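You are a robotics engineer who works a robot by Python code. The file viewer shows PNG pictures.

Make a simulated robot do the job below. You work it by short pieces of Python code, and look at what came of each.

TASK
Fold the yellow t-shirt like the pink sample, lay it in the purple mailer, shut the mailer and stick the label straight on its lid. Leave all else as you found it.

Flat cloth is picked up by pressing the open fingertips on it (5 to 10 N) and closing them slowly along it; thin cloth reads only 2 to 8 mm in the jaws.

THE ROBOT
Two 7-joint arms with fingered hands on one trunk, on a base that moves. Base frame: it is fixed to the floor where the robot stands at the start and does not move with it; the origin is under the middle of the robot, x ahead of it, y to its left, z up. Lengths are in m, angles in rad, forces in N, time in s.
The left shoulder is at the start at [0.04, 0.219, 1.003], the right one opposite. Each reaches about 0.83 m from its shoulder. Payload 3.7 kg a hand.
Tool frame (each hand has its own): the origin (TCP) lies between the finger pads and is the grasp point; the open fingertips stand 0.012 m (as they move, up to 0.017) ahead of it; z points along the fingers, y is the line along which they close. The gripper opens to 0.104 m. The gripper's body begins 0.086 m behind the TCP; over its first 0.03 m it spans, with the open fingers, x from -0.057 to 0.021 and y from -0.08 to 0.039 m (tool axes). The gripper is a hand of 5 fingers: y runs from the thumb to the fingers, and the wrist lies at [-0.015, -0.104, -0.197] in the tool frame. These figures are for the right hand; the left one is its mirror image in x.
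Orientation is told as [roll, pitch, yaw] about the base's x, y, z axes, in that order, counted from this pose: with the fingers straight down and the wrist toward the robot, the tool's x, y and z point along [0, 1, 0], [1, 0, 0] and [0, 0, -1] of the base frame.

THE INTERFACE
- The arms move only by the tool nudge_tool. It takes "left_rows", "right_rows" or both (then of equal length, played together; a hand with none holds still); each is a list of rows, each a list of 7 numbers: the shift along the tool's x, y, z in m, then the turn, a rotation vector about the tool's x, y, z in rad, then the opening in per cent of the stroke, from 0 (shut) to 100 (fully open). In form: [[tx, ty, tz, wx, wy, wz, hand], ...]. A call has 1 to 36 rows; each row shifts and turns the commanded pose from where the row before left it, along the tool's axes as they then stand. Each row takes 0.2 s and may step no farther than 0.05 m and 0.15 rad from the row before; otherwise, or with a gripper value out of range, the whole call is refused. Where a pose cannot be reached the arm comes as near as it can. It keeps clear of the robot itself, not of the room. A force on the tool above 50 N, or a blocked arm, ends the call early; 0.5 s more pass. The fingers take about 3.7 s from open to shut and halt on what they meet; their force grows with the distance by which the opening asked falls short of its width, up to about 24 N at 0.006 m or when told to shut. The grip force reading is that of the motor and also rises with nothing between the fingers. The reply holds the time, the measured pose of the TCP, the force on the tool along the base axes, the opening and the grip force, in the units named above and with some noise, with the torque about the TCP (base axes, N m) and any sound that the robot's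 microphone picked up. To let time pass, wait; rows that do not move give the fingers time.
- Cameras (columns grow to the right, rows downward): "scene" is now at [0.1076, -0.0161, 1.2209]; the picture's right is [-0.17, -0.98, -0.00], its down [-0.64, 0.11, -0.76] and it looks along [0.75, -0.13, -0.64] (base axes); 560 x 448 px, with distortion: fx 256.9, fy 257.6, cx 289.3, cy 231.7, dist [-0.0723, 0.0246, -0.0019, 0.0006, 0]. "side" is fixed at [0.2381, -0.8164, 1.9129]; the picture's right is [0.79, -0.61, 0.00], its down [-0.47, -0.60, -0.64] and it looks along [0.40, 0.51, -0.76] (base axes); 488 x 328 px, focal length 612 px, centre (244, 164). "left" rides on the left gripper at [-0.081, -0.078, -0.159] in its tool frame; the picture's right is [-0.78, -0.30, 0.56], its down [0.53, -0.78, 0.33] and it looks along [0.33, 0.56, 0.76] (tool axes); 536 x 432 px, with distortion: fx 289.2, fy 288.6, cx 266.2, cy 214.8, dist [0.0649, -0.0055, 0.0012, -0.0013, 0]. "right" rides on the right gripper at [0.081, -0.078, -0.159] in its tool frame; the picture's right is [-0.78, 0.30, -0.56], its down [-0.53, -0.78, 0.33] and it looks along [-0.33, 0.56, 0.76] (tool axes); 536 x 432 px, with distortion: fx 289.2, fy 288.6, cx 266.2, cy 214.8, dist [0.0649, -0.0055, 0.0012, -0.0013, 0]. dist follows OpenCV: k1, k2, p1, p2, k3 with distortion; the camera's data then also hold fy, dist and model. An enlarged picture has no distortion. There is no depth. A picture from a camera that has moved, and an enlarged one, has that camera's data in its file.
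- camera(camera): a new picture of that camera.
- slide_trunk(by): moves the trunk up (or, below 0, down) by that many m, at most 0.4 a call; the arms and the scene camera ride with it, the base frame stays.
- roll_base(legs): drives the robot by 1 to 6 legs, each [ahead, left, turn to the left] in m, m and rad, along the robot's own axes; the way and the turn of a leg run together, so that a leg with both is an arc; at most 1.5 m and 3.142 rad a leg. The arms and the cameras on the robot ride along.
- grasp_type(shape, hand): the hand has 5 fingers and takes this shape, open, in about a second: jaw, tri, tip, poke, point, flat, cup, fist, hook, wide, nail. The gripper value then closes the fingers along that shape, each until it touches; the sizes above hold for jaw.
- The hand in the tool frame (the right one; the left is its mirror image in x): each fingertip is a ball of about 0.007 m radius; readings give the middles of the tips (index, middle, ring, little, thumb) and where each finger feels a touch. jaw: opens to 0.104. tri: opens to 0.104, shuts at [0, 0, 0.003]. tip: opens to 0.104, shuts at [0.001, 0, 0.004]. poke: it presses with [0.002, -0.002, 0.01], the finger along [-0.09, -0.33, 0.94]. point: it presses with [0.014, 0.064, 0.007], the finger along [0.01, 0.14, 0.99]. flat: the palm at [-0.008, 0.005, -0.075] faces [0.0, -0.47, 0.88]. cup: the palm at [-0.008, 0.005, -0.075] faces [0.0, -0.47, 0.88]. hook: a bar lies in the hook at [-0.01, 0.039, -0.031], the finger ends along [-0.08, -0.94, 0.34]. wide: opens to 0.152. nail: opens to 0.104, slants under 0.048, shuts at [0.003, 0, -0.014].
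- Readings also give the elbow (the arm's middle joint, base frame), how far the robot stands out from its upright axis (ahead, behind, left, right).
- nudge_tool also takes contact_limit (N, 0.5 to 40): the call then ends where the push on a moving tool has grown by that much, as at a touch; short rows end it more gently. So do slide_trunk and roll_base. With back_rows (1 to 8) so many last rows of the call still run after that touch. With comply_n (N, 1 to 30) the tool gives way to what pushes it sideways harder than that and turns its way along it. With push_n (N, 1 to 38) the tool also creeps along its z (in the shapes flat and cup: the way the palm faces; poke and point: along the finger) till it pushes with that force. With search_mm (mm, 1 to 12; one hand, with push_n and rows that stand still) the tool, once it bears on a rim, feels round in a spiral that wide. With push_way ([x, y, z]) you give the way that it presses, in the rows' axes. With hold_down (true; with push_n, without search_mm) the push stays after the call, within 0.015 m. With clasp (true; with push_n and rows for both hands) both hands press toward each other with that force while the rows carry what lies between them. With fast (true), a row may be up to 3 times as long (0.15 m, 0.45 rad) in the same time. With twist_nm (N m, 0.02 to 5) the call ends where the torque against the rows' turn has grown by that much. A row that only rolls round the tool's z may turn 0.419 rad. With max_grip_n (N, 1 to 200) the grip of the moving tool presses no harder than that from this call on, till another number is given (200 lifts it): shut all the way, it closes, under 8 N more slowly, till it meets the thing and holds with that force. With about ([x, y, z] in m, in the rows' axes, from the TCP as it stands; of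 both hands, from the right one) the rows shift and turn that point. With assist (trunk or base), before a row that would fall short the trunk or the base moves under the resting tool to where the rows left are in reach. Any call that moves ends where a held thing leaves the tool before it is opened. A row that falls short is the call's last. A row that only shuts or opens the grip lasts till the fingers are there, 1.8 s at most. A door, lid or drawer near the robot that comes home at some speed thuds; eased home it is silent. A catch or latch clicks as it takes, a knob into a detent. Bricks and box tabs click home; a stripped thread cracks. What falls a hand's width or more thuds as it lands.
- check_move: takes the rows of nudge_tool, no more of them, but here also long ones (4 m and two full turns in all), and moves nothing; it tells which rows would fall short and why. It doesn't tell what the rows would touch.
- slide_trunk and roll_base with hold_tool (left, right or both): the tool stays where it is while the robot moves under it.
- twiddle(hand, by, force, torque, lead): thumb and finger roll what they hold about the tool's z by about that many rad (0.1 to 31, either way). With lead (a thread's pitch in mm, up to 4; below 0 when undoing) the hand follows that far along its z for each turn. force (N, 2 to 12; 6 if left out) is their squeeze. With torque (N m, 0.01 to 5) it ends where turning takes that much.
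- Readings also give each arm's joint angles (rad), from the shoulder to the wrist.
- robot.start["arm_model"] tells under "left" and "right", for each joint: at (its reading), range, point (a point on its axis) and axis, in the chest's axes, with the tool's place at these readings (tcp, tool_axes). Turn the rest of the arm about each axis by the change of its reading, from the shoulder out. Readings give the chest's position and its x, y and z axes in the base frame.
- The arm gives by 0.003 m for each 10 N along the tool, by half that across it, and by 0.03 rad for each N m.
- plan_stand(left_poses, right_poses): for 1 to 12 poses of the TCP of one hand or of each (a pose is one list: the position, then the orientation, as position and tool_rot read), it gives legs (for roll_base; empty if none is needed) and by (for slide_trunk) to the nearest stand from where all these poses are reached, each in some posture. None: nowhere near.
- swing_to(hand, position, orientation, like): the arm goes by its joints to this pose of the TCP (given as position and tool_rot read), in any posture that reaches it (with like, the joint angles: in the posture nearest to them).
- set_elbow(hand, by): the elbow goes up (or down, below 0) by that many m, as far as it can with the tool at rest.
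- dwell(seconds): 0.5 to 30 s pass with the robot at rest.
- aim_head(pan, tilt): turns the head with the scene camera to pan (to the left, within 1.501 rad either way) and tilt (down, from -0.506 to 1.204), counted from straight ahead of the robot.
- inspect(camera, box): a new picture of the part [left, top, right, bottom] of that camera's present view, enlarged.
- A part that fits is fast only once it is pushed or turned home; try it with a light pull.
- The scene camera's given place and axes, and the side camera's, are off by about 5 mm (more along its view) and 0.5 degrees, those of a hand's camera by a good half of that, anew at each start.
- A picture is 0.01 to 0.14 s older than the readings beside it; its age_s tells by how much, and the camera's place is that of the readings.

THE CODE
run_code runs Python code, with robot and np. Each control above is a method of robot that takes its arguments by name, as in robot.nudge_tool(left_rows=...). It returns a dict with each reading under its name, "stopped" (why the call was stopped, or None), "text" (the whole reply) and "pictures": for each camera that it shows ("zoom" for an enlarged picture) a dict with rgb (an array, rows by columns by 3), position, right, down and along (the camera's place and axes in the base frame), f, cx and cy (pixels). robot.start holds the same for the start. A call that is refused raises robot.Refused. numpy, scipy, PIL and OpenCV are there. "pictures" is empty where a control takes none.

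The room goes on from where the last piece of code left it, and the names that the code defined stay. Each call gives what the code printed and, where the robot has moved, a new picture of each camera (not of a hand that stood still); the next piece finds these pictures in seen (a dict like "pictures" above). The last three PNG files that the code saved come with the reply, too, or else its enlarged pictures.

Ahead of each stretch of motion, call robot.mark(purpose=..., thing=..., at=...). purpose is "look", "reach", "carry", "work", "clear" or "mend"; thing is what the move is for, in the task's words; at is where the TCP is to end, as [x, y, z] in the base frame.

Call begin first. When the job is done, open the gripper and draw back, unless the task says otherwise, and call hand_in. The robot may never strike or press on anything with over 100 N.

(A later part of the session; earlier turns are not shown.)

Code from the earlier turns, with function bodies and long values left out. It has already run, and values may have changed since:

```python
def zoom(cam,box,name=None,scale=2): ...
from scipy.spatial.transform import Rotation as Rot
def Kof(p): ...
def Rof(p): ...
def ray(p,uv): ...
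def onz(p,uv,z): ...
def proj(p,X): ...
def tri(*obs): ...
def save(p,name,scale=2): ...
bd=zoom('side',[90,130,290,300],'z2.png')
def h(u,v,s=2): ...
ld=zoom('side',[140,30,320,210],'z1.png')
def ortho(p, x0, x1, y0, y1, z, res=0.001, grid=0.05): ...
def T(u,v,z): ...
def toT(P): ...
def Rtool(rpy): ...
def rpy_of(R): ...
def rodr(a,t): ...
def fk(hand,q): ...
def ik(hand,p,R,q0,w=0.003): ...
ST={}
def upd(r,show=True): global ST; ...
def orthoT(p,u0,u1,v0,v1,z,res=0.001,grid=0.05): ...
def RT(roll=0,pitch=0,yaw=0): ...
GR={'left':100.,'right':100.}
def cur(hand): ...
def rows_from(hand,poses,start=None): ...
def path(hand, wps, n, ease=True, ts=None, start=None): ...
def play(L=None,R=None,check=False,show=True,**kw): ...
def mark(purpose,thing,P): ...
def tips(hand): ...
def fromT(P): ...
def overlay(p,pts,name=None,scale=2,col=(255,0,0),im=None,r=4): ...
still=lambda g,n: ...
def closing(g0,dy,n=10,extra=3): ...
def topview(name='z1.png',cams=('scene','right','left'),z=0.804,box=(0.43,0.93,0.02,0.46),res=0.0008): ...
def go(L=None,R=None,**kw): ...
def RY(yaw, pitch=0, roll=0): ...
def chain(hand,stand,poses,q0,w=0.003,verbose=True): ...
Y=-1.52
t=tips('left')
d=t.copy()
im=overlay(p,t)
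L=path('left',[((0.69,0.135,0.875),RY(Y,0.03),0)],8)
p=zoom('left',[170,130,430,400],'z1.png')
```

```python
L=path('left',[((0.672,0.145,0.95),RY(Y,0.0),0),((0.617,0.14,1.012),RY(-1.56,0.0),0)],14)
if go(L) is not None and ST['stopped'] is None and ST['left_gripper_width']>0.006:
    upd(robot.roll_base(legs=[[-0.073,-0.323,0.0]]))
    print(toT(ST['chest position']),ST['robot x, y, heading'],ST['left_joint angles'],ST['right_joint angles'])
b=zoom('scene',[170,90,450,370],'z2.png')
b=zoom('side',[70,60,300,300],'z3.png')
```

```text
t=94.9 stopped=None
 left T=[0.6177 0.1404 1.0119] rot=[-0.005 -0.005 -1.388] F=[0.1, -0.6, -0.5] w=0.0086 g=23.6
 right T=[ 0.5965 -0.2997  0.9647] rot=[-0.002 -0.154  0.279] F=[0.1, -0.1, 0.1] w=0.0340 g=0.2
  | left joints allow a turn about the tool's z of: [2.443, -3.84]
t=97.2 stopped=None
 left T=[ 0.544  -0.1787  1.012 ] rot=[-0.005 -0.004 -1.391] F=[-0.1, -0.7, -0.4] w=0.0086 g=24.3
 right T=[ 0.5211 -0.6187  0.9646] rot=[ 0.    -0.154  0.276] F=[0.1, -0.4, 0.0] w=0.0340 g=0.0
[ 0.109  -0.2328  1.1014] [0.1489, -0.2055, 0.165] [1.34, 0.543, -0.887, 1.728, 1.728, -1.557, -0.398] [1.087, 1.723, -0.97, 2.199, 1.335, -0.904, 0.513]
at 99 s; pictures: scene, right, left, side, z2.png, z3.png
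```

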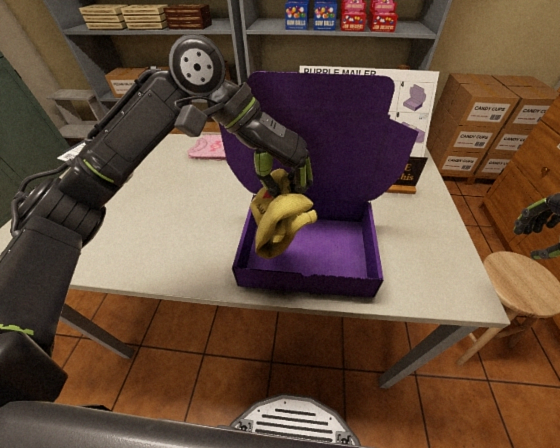

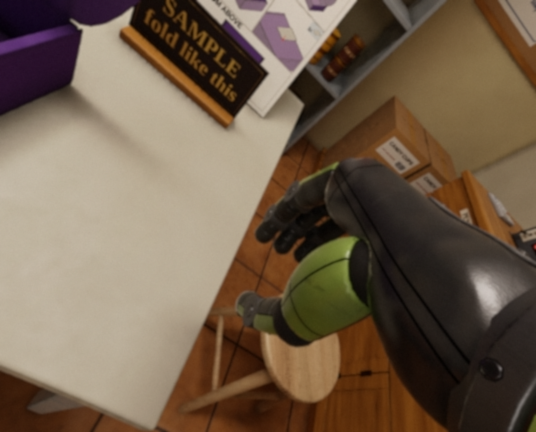

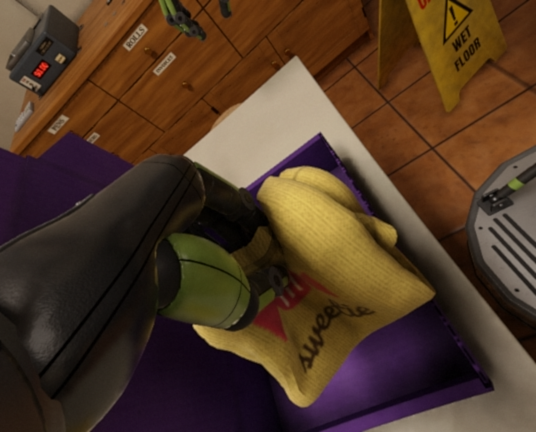

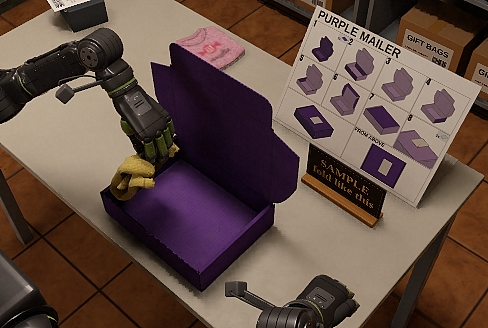

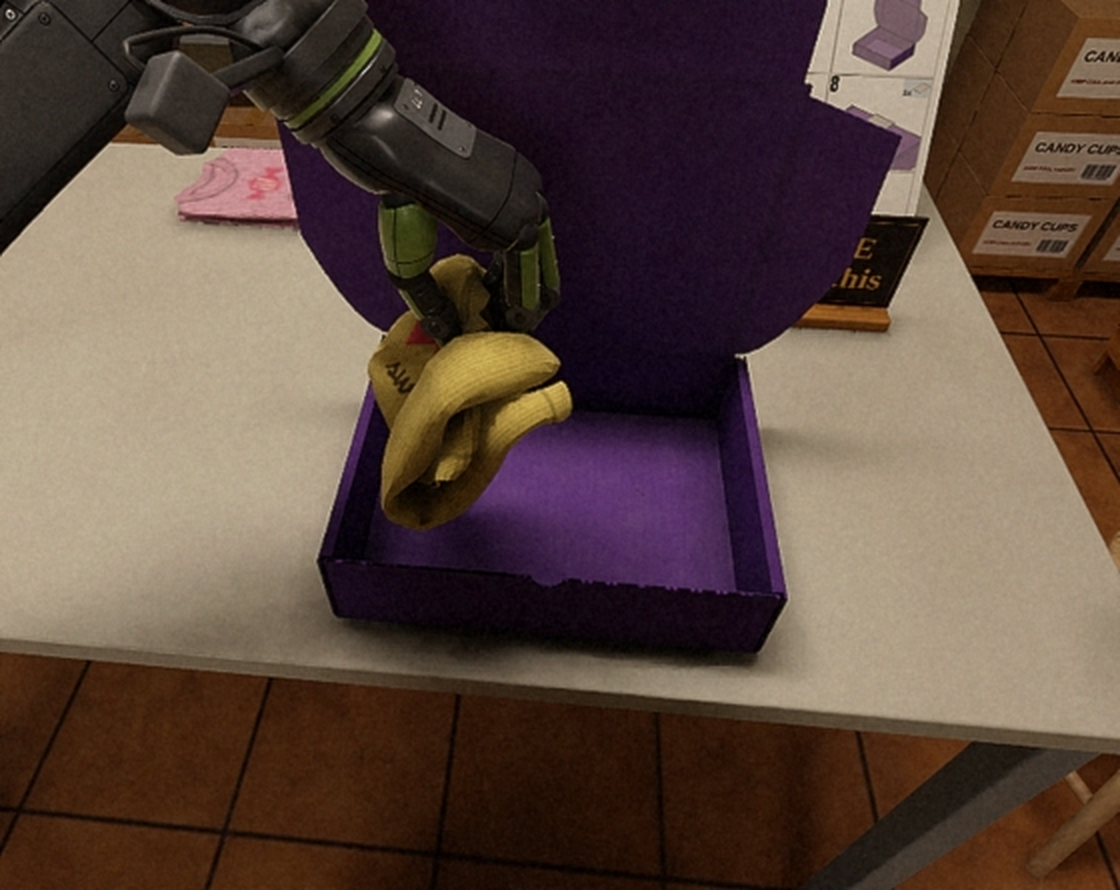

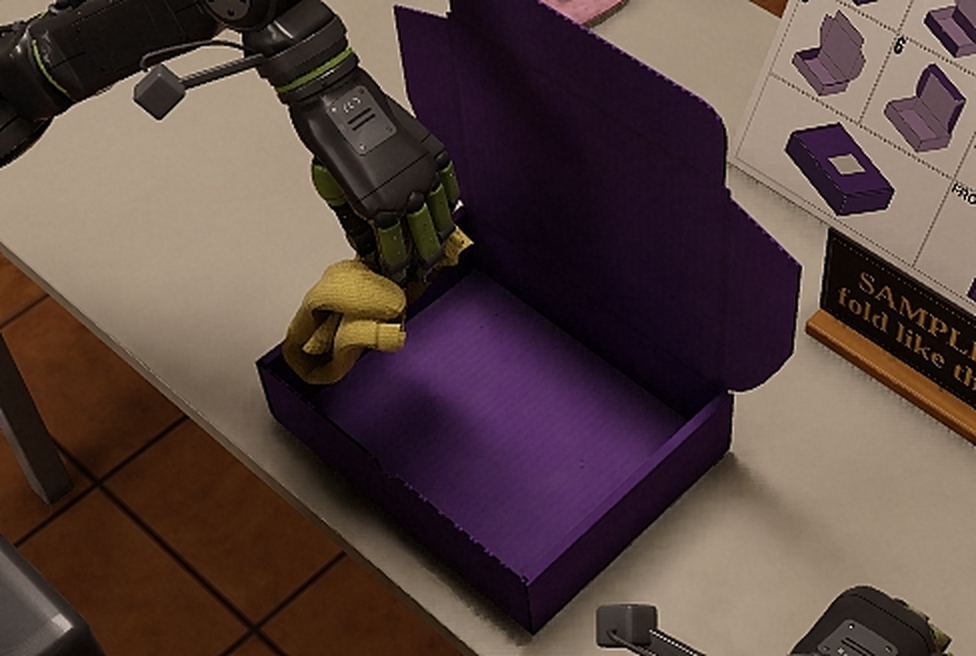

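```python
Yb=-1.56
L=path('left',[((0.585,-0.195,0.945),RY(Yb,0.0),0),((0.592,-0.213,0.89),RY(Yb,0.01),0),((0.592,-0.245,0.85),RY(Yb,0.02),0),((0.592,-0.263,0.826),RY(Yb,0.03),0)],20)
go(L)
print(ST['left_joint angles'],toT(ST['left_elbow']))
p=zoom('left',[170,130,500,430],'z1.png')
b=zoom('scene',[210,150,410,310],'z2.png')
b=zoom('side',[90,130,290,300],'z3.png')
```

```text
t=105.5 stopped=None
 left T=[ 0.5925 -0.2621  0.8252] rot=[-0.002  0.033 -1.386] F=[0.1, -0.1, 0.4] w=0.0083 g=23.6
 right T=[ 0.5217 -0.6174  0.9647] rot=[-0.002 -0.154  0.276] F=[0.0, -0.1, 0.3] w=0.0340 g=0.1
  | left joints allow a turn about the tool's z of: [1.396, -3.491]
[1.096, 0.295, -1.091, 1.431, 1.405, -1.288, -0.6] [0.4289 0.0653 0.9691]
at 107 s; pictures: scene, left, side, z1.png, z2.png, z3.png
```

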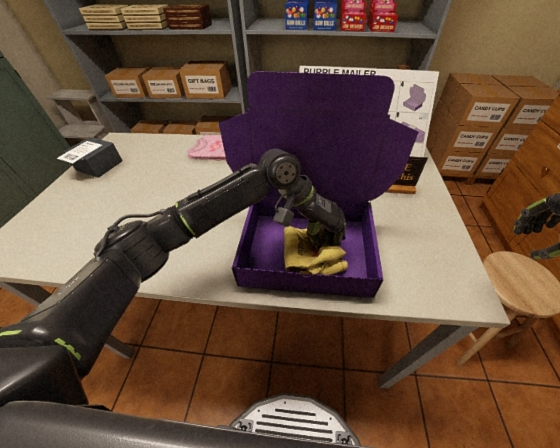

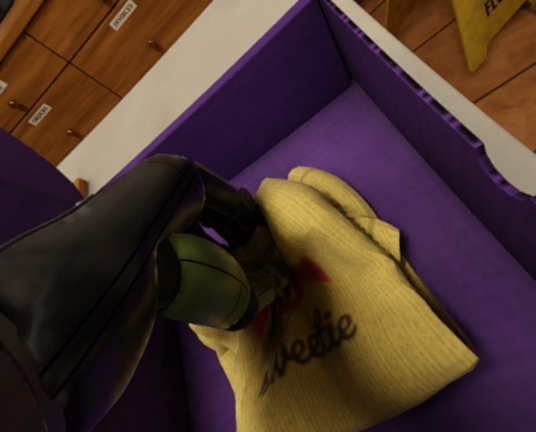

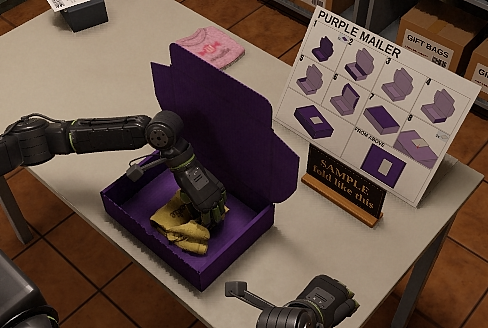

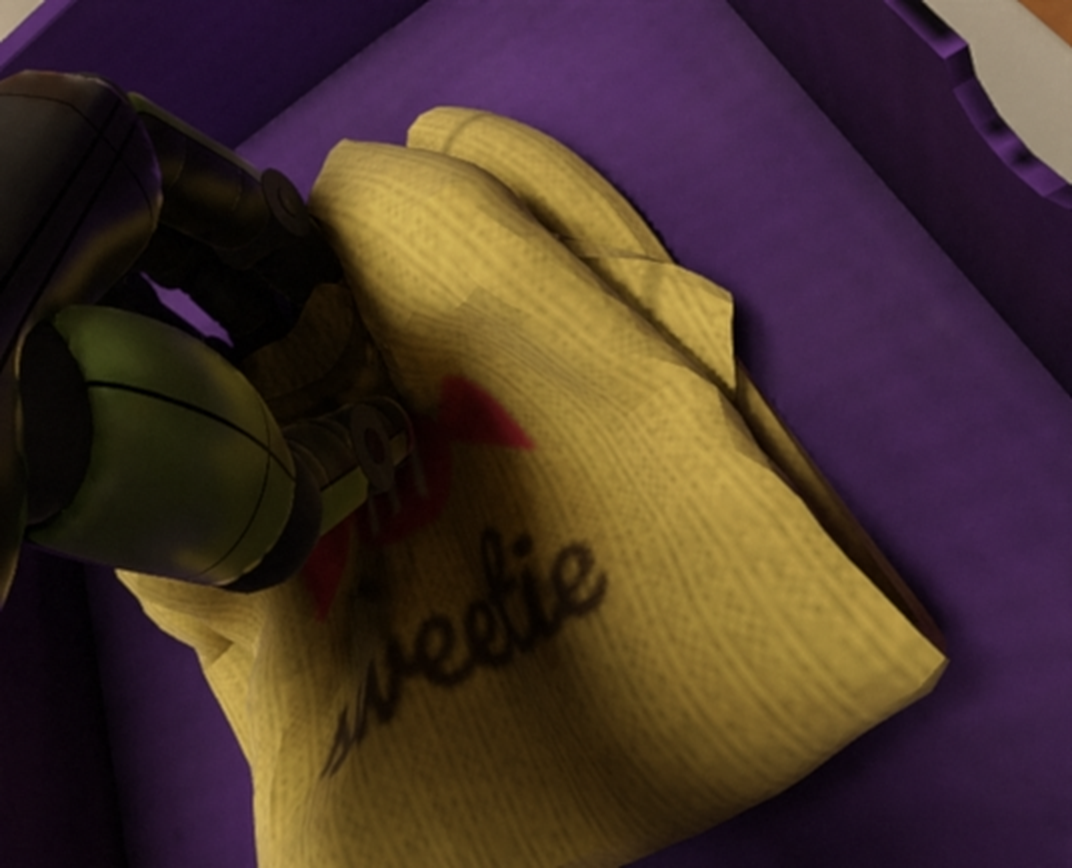

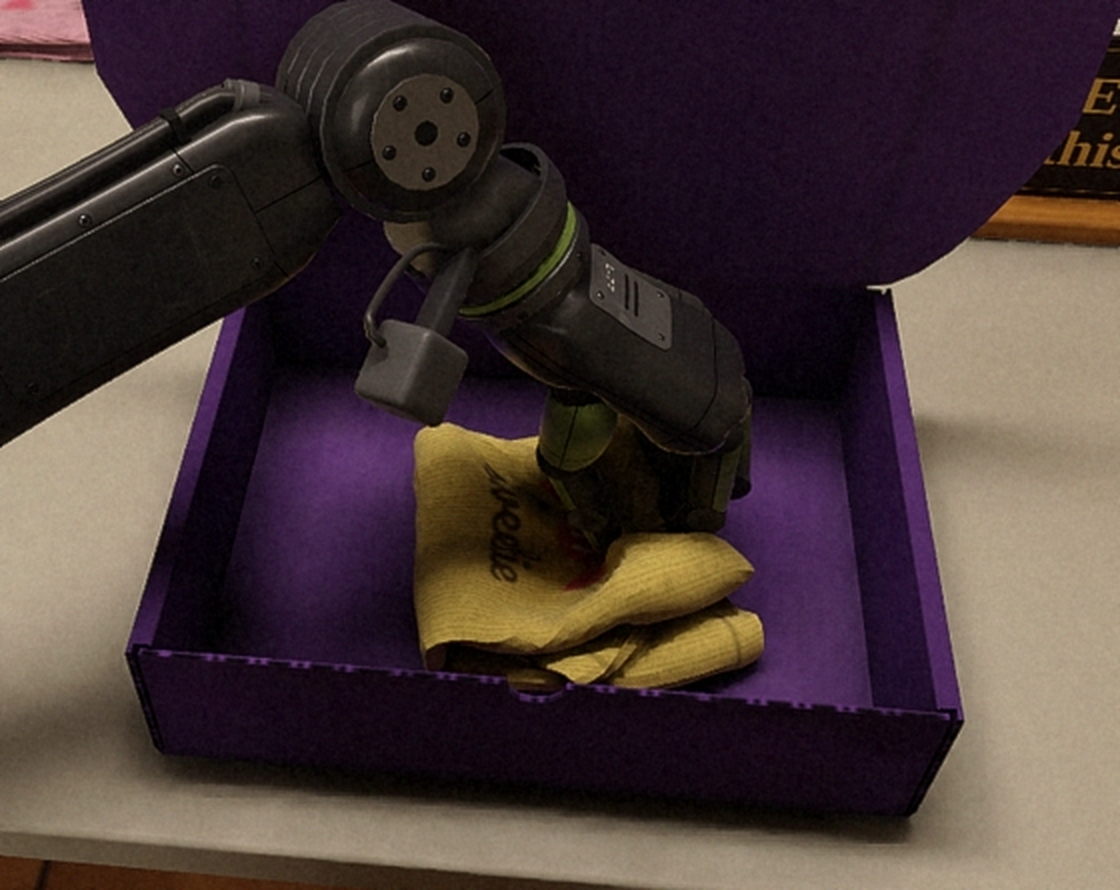

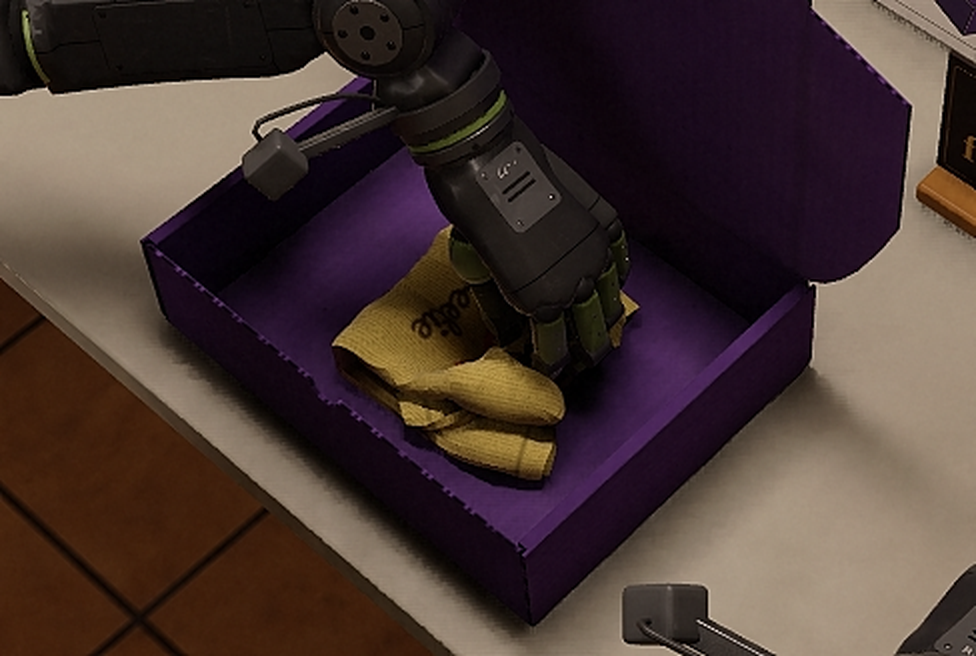

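```python
mark('clear','folded yellow t-shirt',(0.592,-0.268,0.82))
rows=still(0,4)+[[0,0.006/14,0,0,0,0,8+54*(i+1)/14] for i in range(14)]+still(62,2)
upd(robot.nudge_tool(left_rows=rows,push_n=3)); GR['left']=62
p=zoom('left',[170,130,500,430],'z1.png')
b=zoom('scene',[210,150,410,310],'z2.png')
b=zoom('side',[90,130,290,300],'z3.png')
```

```text
t=113.2 stopped=None
 left T=[ 0.5923 -0.2668  0.8204] rot=[-0.002  0.033 -1.384] F=[-0.6, 0.9, 3.7] w=0.0472 g=3.1
 right T=[ 0.5215 -0.617   0.9648] rot=[-0.002 -0.154  0.276] F=[-0.1, 0.0, 0.1] w=0.0340 g=0.0
  | left_mean force: [-0.29, -0.11, 2.82] | right_mean force: [-0.03, 0.05, 0.04] | left joints allow a turn about the tool's z of: [1.396, -3.491]
at 114 s; pictures: scene, left, side, z1.png, z2.png, z3.png
```

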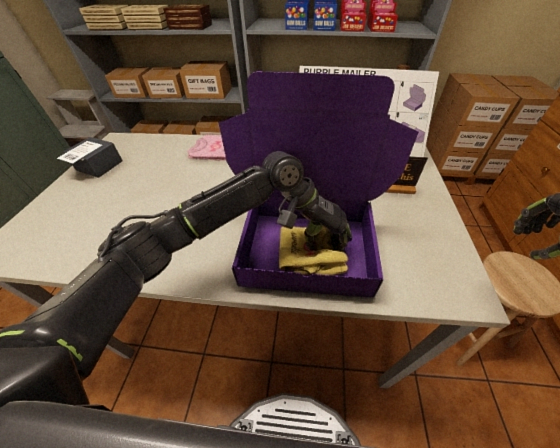

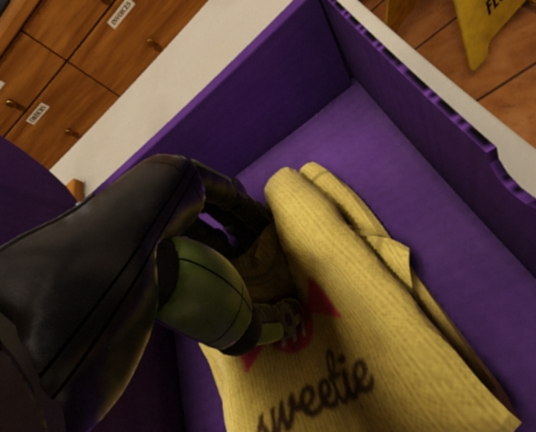

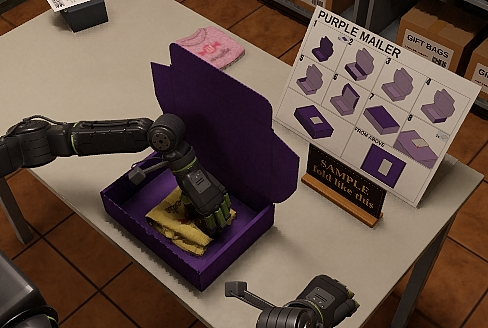

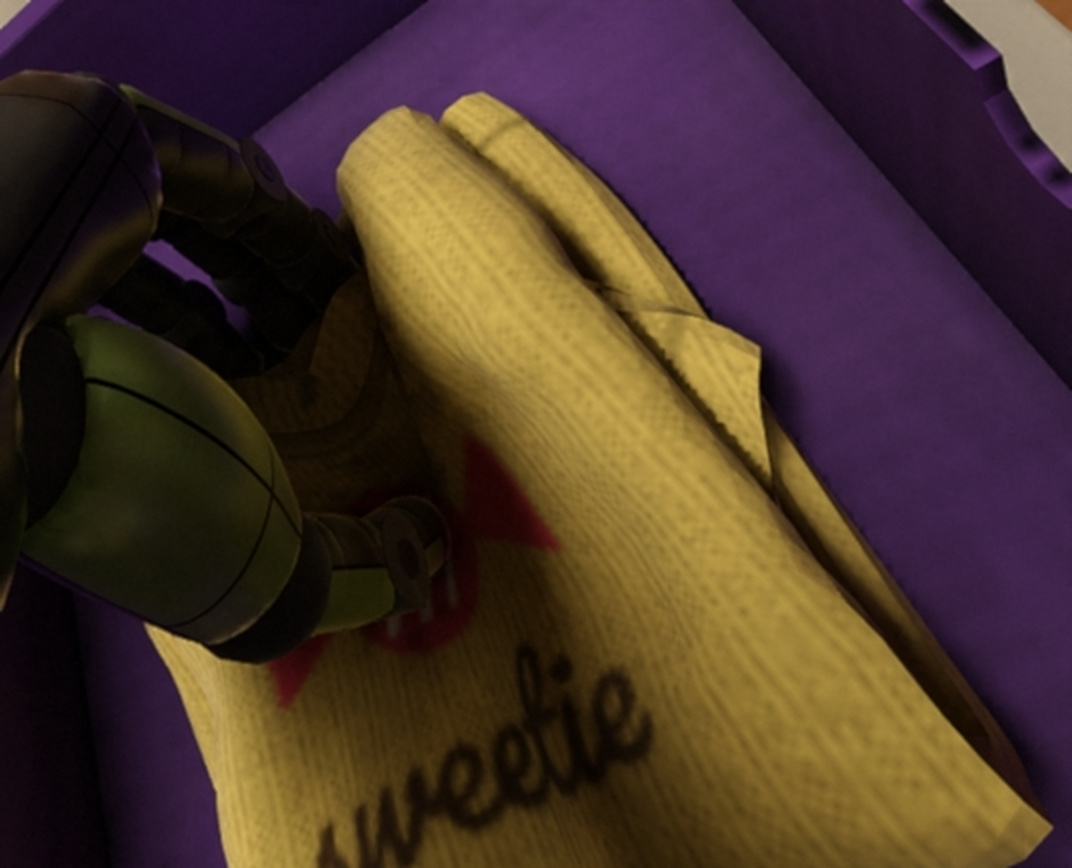

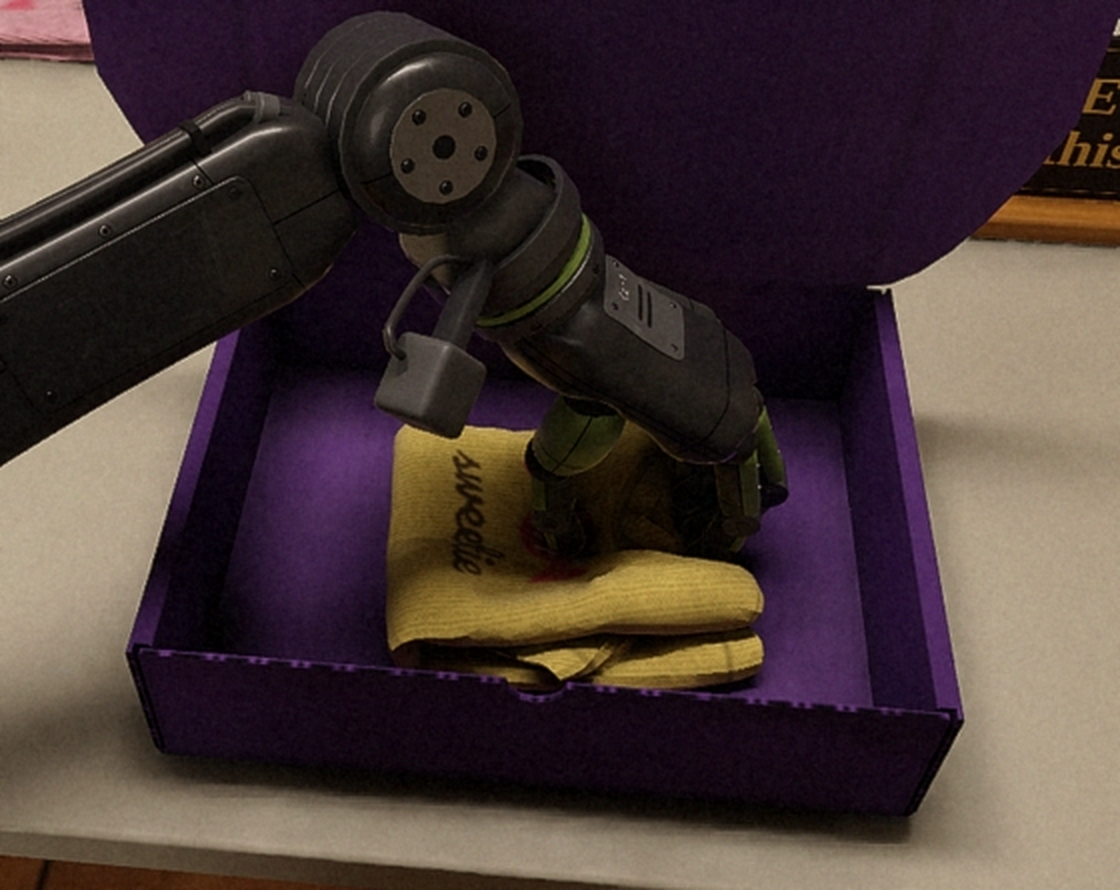

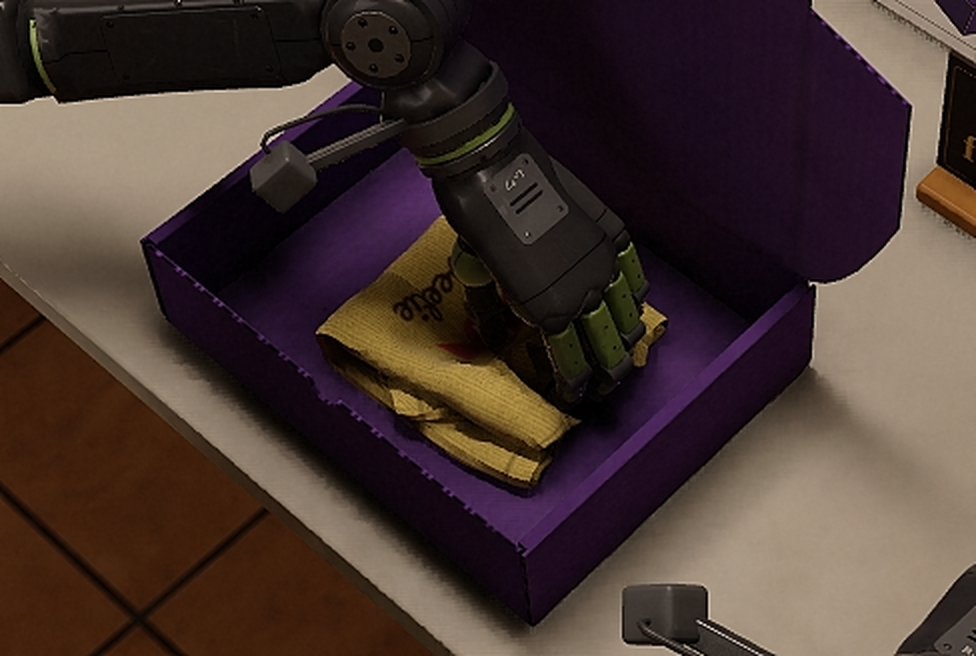

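```python
print(ST['clock'],cur('left')[0],GR)
L=path('left',[((0.592,-0.267,0.85),RY(Yb,0.03),62),((0.59,-0.24,0.93),RY(-1.45,-0.1),55),((0.595,-0.19,0.99),RY(-1.3,-0.3),40)],14)
mark('clear','folded yellow t-shirt',(0.595,-0.19,0.99))
go(L)
topview(cams=('scene','left','side'),box=(0.46,0.72,-0.39,-0.08),res=0.0006,z=0.815)
b1=zoom('scene',[230,190,390,300],'z2.png')
b2=zoom('side',[120,170,260,270],'z3.png')
```

```text
113.2 [ 0.5923 -0.2668  0.8204] {'left': 62, 'right': 34.0}
t=117.0 stopped=None
 left T=[ 0.5945 -0.1905  0.9882] rot=[ 0.003 -0.305 -1.129] F=[0.3, -0.2, -0.1] w=0.0426 g=0.0
 right T=[ 0.5217 -0.6175  0.9646] rot=[-0.002 -0.154  0.276] F=[-0.1, 0.1, 0.0] w=0.0340 g=0.0
  | left joints allow a turn about the tool's z of: [2.618, -3.142]
at 117 s; pictures: scene, left, side, z1.png, z2.png, z3.png
```

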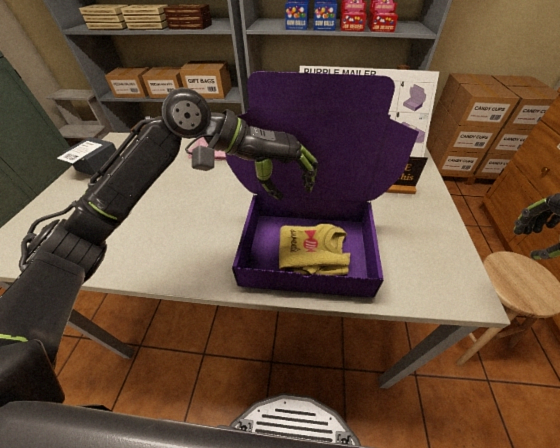

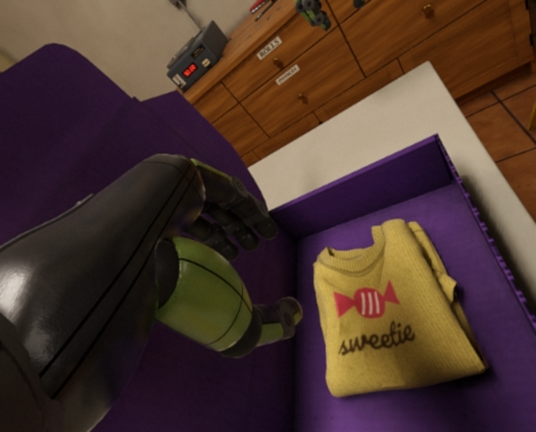

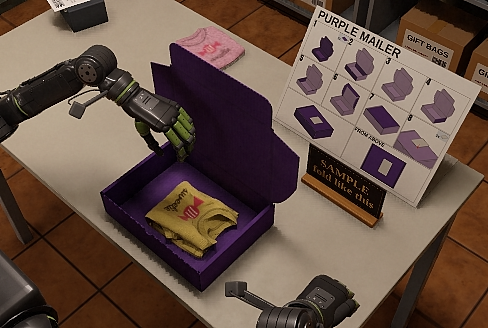

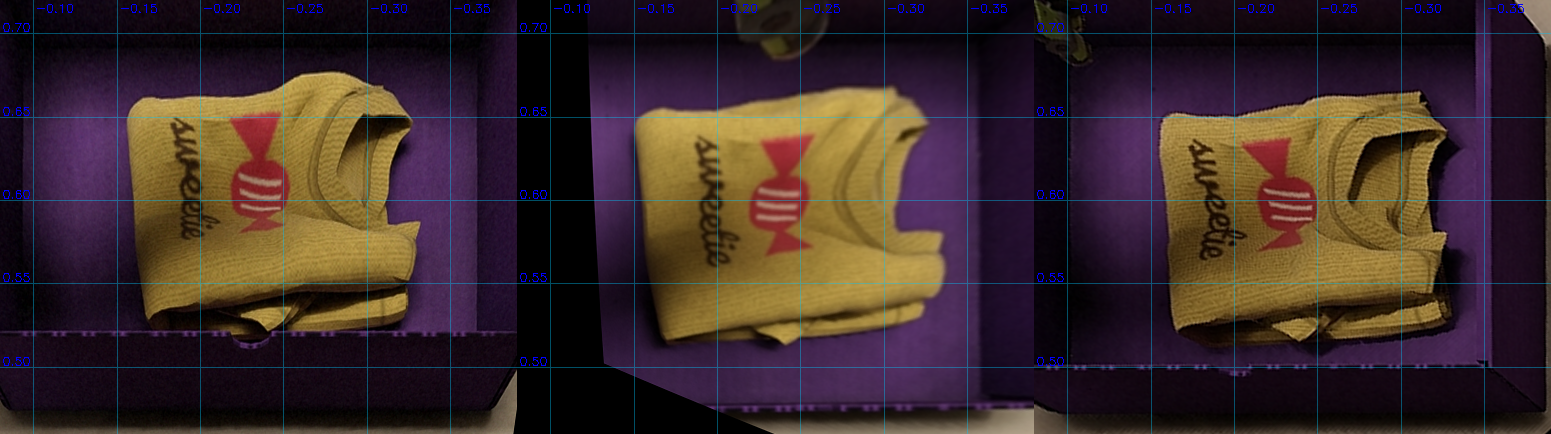

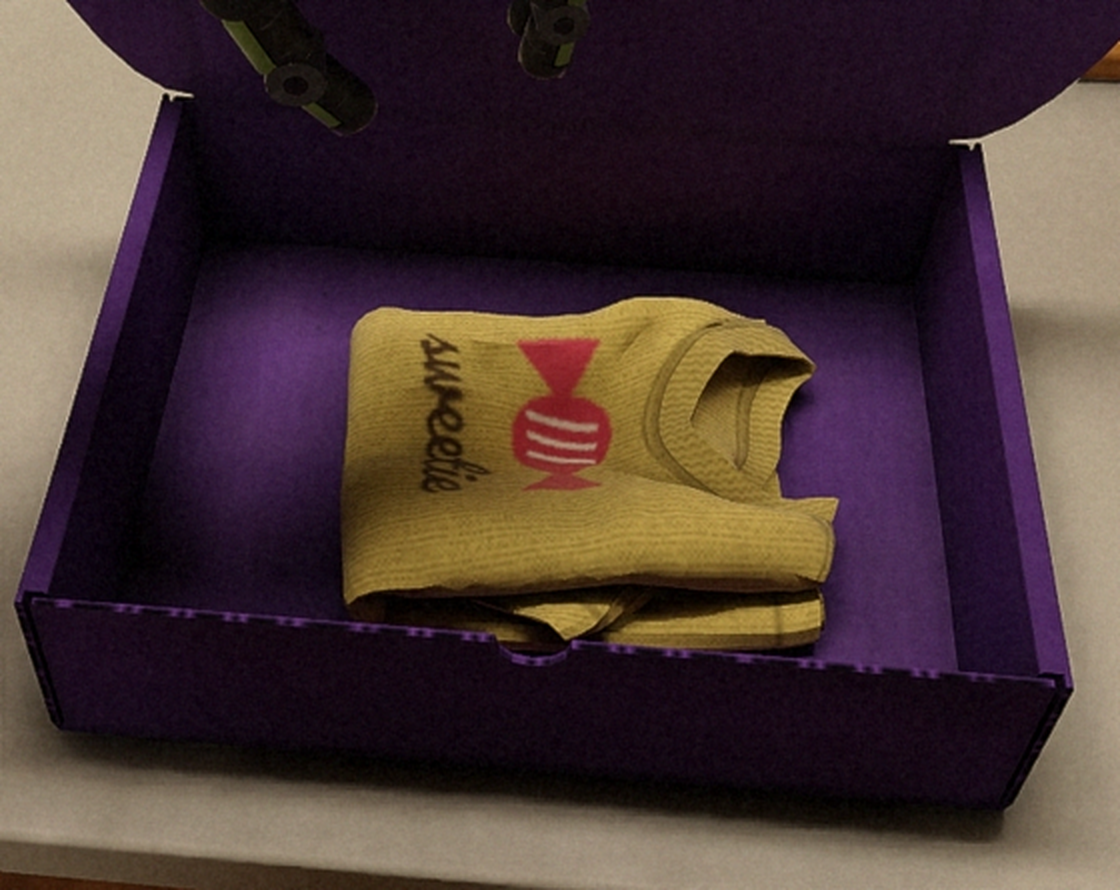

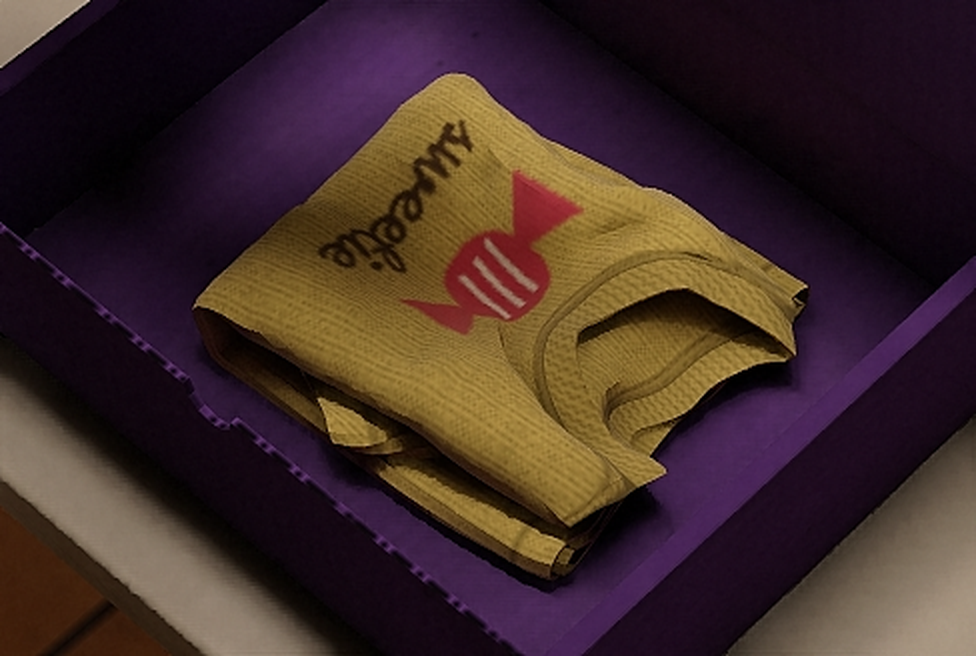

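```python
for k,obs in {'far collar':[(b1,h(735,352)),(b2,h(688,288))],'near neck pt':[(b1,h(837,498)),(b2,h(667,470))],'fold near':[(b1,h(345,606)),(b2,h(193,302))],
              'FLt':[(b1,h(15,597)),(bd,h(141,242))],'FRt':[(b1,h(1073,688)),(bd,h(525,553))],'BRt':[(b1,h(980,146)),(bd,h(815,287))],'BLt':[(b1,h(163,97)),(bd,h(432,20))],'FRb':[(b1,h(1005,808)),(bd,h(533,626))],'FLb':[(b1,h(60,727)),(bd,h(164,316))]}.items():
    X,e=tri(*obs); print(k,toT(X),e)
lz=zoom('scene',[210,55,430,231],'z1.png')
c=zoom('side',[215,150,315,235],'z2.png')
c=zoom('scene',[345,255,395,300],'z3.png')
```

```text
far collar [ 0.6266 -0.2948  0.8404] [0.0016, 0.0016]
near neck pt [ 0.5791 -0.3302  0.823 ] [0.0017, 0.0017]
fold near [ 0.52   -0.1697  0.825 ] [0.0012, 0.0012]
FLt [ 0.4791 -0.0816  0.875 ] [0.0038, 0.0038]
FRt [ 0.4802 -0.3796  0.8749] [0.001, 0.001]
BRt [ 0.7038 -0.3799  0.8746] [0.0016, 0.0016]
BLt [ 0.6998 -0.0827  0.8771] [0.0019, 0.0019]
FRb [ 0.4809 -0.3796  0.8002] [0.0018, 0.0018]
FLb [ 0.4785 -0.0832  0.8042] [0.0022, 0.0022]
at 117 s; pictures: z1.png, z2.png, z3.png
```

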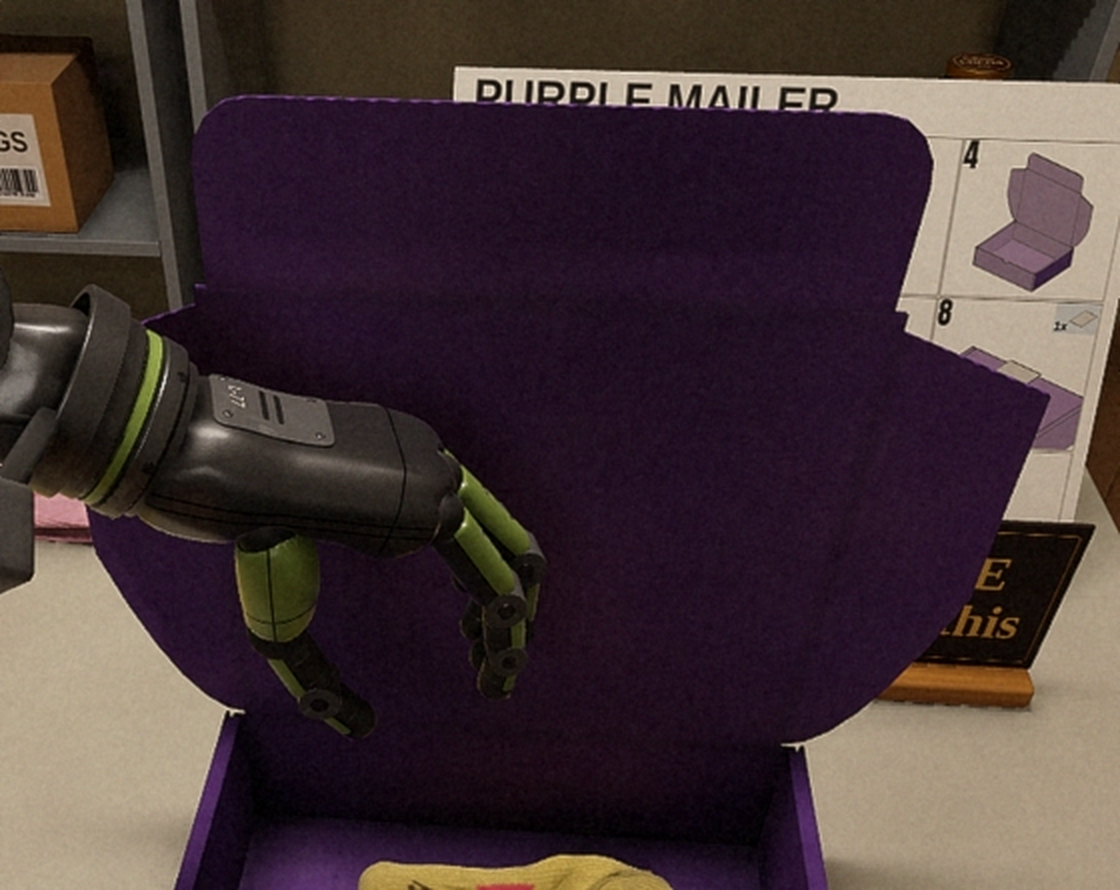

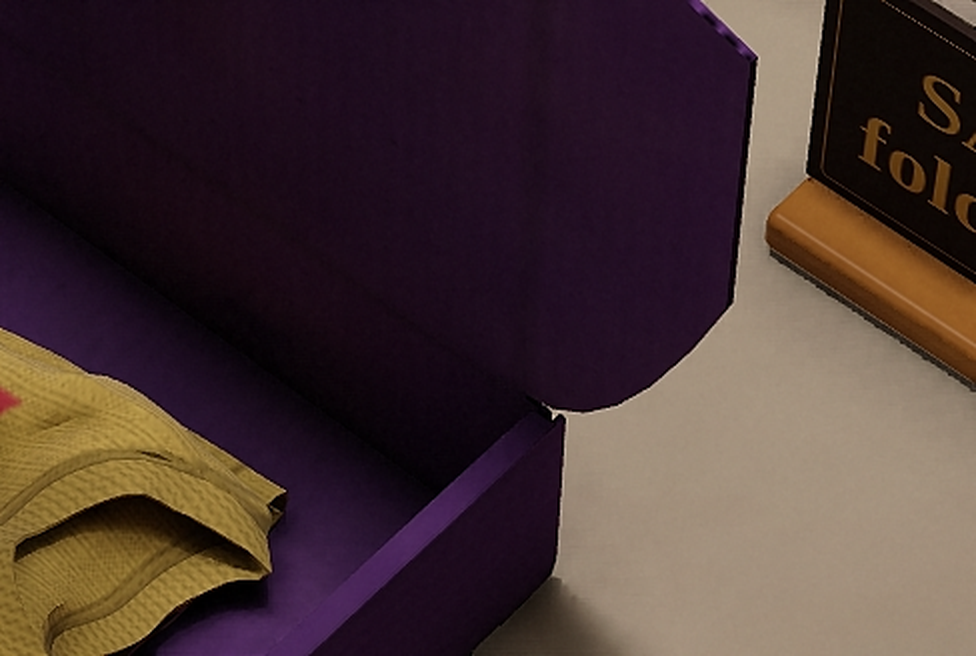

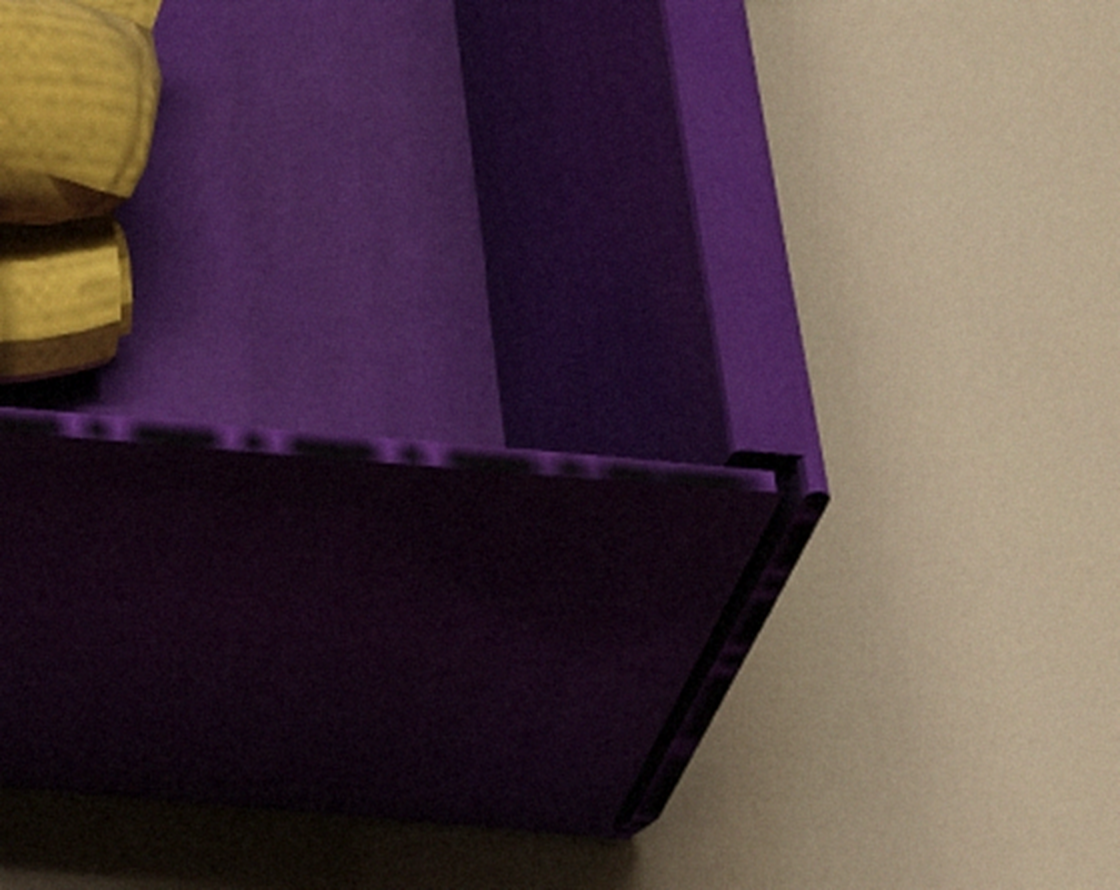

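```python
def onplane(p,uv,P0,n):
    v=toT(ray(p,uv)[0]); o=toT(np.array(p['position'],float)); t=((np.array(P0)-o)@n)/(v@n); return o+t*v
nl=np.array([1,0.012,0]); P0=(0.7005,-0.231,1.0)
for k,uv in {'tuck top L':(250,97),'tuck top R':(880,113),'lid TL':(196,285),'lid TR':(908,312),'tuck root R':(898,312),'dust root R':(905,331),'dust tip R':(1050,397),'dust bend R':(970,595),'dust mid R':(900,675),'dust low R':(810,741),'dust bend L':(95,548),'hinge R':(780,745),'hinge L':(245,712),'crease R':(850,520)}.items():
    print(k,onplane(lz,h(*uv),P0,nl))
for k,(a,b) in {'lidTL':((196,285),(271,130)),'lidTR':((908,312),(647,361)),'Rtip':((1050,397),(742,463))}.items(): 
    X,e=tri((lz,h(*a)),(ld,h(*b))); print(k,toT(X),e)
def HS(hand,al,roll=0.0):
    s=-1 if hand=='left' else 1
    z=np.array([np.sin(al),s*np.cos(al),0]); y=np.array([np.cos(al),-s*np.sin(al),0]); x=np.cross(y,z)
    return np.c_[x,y,z]
stand=toT(ST['chest position'])
d2=np.radians
chain('left',stand,[('mid',(0.63,-0.185,1.0),HS('left',d2(35))),('backstop',(0.683,-0.18,1.0),HS('left',d2(50))),('flap0',(0.68,-0.05,1.0),HS('left',0)),('flap1',(0.63,-0.11,1.0),HS('left',d2(10)))],ST['left_joint angles'])
chain('right',stand,[('way',(0.58,-0.45,1.10),RY(0.2,-0.5)),('over',(0.66,-0.29,1.19),RY(0.1,-0.6)),('hook',(0.683,-0.28,1.127),RY(0,-0.6)),('90',(0.625,-0.28,1.085),RY(0,-0.6)),('130',(0.63,-0.28,1.05),RY(0,-0.6)),('flap0',(0.68,-0.41,1.0),HS('right',0))],ST['right_joint angles'])
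```

```text
tuck top L [ 0.6992 -0.1214  1.1626]
tuck top R [ 0.7018 -0.3368  1.1628]
lid TL [ 0.6989 -0.0941  1.0978]
lid TR [ 0.7021 -0.3655  1.097 ]
tuck root R [ 0.7021 -0.3619  1.0969]
dust root R [ 0.7021 -0.3665  1.0899]
dust tip R [ 0.7029 -0.4293  1.0662]
dust bend R [ 0.7029 -0.4293  0.9736]
dust mid R [ 0.7027 -0.412   0.9272]
dust low R [ 0.7023 -0.3803  0.883 ]
dust bend L [ 0.6981 -0.0313  0.9767]
hinge R [ 0.7021 -0.3662  0.8793]
hinge L [ 0.6988 -0.0923  0.8821]
crease R [ 0.7021 -0.3673  1.0085]
lidTL [ 0.6975 -0.0962  1.0963] [0.0027, 0.0027]
lidTR [ 0.7028 -0.3666  1.0957] [0.0012, 0.0012]
Rtip [ 0.7035 -0.4301  1.0652] [0.0007, 0.0007]
   mid [ 0.1  -0.37 -0.06  2.19  0.27 -0.85  1.02] 0.0001 0.001 elbow [ 0.2  -0.13  0.81] wrist [ 0.43 -0.08  0.98]
   backstop [ 0.19 -0.37 -0.18  2.02 -0.31 -0.67  1.49] 0.0001 0.001 elbow [ 0.22 -0.13  0.82] wrist [ 0.46 -0.13  0.98]
   flap0 [ 0.62  0.06  0.45  1.52  1.27 -1.47  0.53] 0.0001 0.001 elbow [0.35 0.02 0.85] wrist [0.58 0.15 0.99]
   flap1 [ 0.38 -0.16  0.39  1.97  1.03 -1.36  0.69] 0.0 0.0 elbow [ 0.28 -0.05  0.82] wrist [0.49 0.07 0.98]
   way [ 1.42  1.2  -0.89  2.31  1.01 -1.27  0.9 ] 0.0 0.0 elbow [ 0.28 -0.74  1.1 ] wrist [ 0.4  -0.5   1.22]
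   over [ 1.74  0.5  -1.1   1.89  0.7  -1.58  1.09] 0.0 0.0 elbow [ 0.43 -0.58  1.16] wrist [ 0.46 -0.32  1.29]
   hook [ 1.64  0.44 -1.22  1.88  0.52 -1.6   1.22] 0.0 0.0 elbow [ 0.44 -0.57  1.13] wrist [ 0.49 -0.3   1.23]
   90 [ 1.57  0.48 -1.25  2.14  0.47 -1.76  1.35] 0.0 0.0 elbow [ 0.44 -0.58  1.11] wrist [ 0.43 -0.3   1.19]
   130 [ 1.51  0.5  -1.31  2.15  0.38 -1.72  1.39] 0.0 0.0 elbow [ 0.44 -0.58  1.09] wrist [ 0.43 -0.3   1.15]
   flap0 [ 0.54  0.28  0.21  1.52  1.51 -1.23  0.57] 0.0001 0.001 elbow [ 0.32 -0.54  0.85] wrist [ 0.58 -0.61  0.99]
at 117 s; pictures: none, as the robot has not moved
```

```python
Rh=RY(0.012,-0.6)
L=path('left',[((0.62,-0.18,1.01),HS('left',d2(30))@Rot.from_rotvec([0,0.45,0]).as_matrix(),15),((0.665,-0.178,1.02),HS('left',d2(50)),0),((0.681,-0.178,1.02),HS('left',d2(50)),0)],28,ts=[0.4,0.8,1])
print(L[10][1].round(2),cur('left')[1].round(2))
R=path('right',[((0.575,-0.46,1.10),RY(0.15,-0.45),50),((0.645,-0.32,1.18),Rh,50),((0.690,-0.285,1.172),Rh,50),((0.693,-0.28,1.133),Rh,50)],28,ts=[0.35,0.65,0.82,1])
play(L,R,check=True)
```

```text
[[-0.08  0.93  0.37]
 [ 0.49  0.36 -0.79]
 [-0.87  0.12 -0.49]] [[ 0.96  0.25  0.08]
 [ 0.26 -0.92 -0.29]
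 [ 0.    0.3  -0.95]]
every row is in reach
left fingertips at the last pose, as now bent (base frame): [[0.719, -0.033, 1.025], [0.719, -0.034, 1.008], [0.717, -0.032, 0.991], [0.706, -0.024, 0.977], [0.69, -0.082, 1.019]]
right fingertips at the last pose, as now bent (base frame): [[0.753, -0.145, 1.144], [0.756, -0.161, 1.144], [0.757, -0.178, 1.147], [0.755, -0.194, 1.158], [0.713, -0.158, 1.117]]
at 117 s; pictures: scene, side
```

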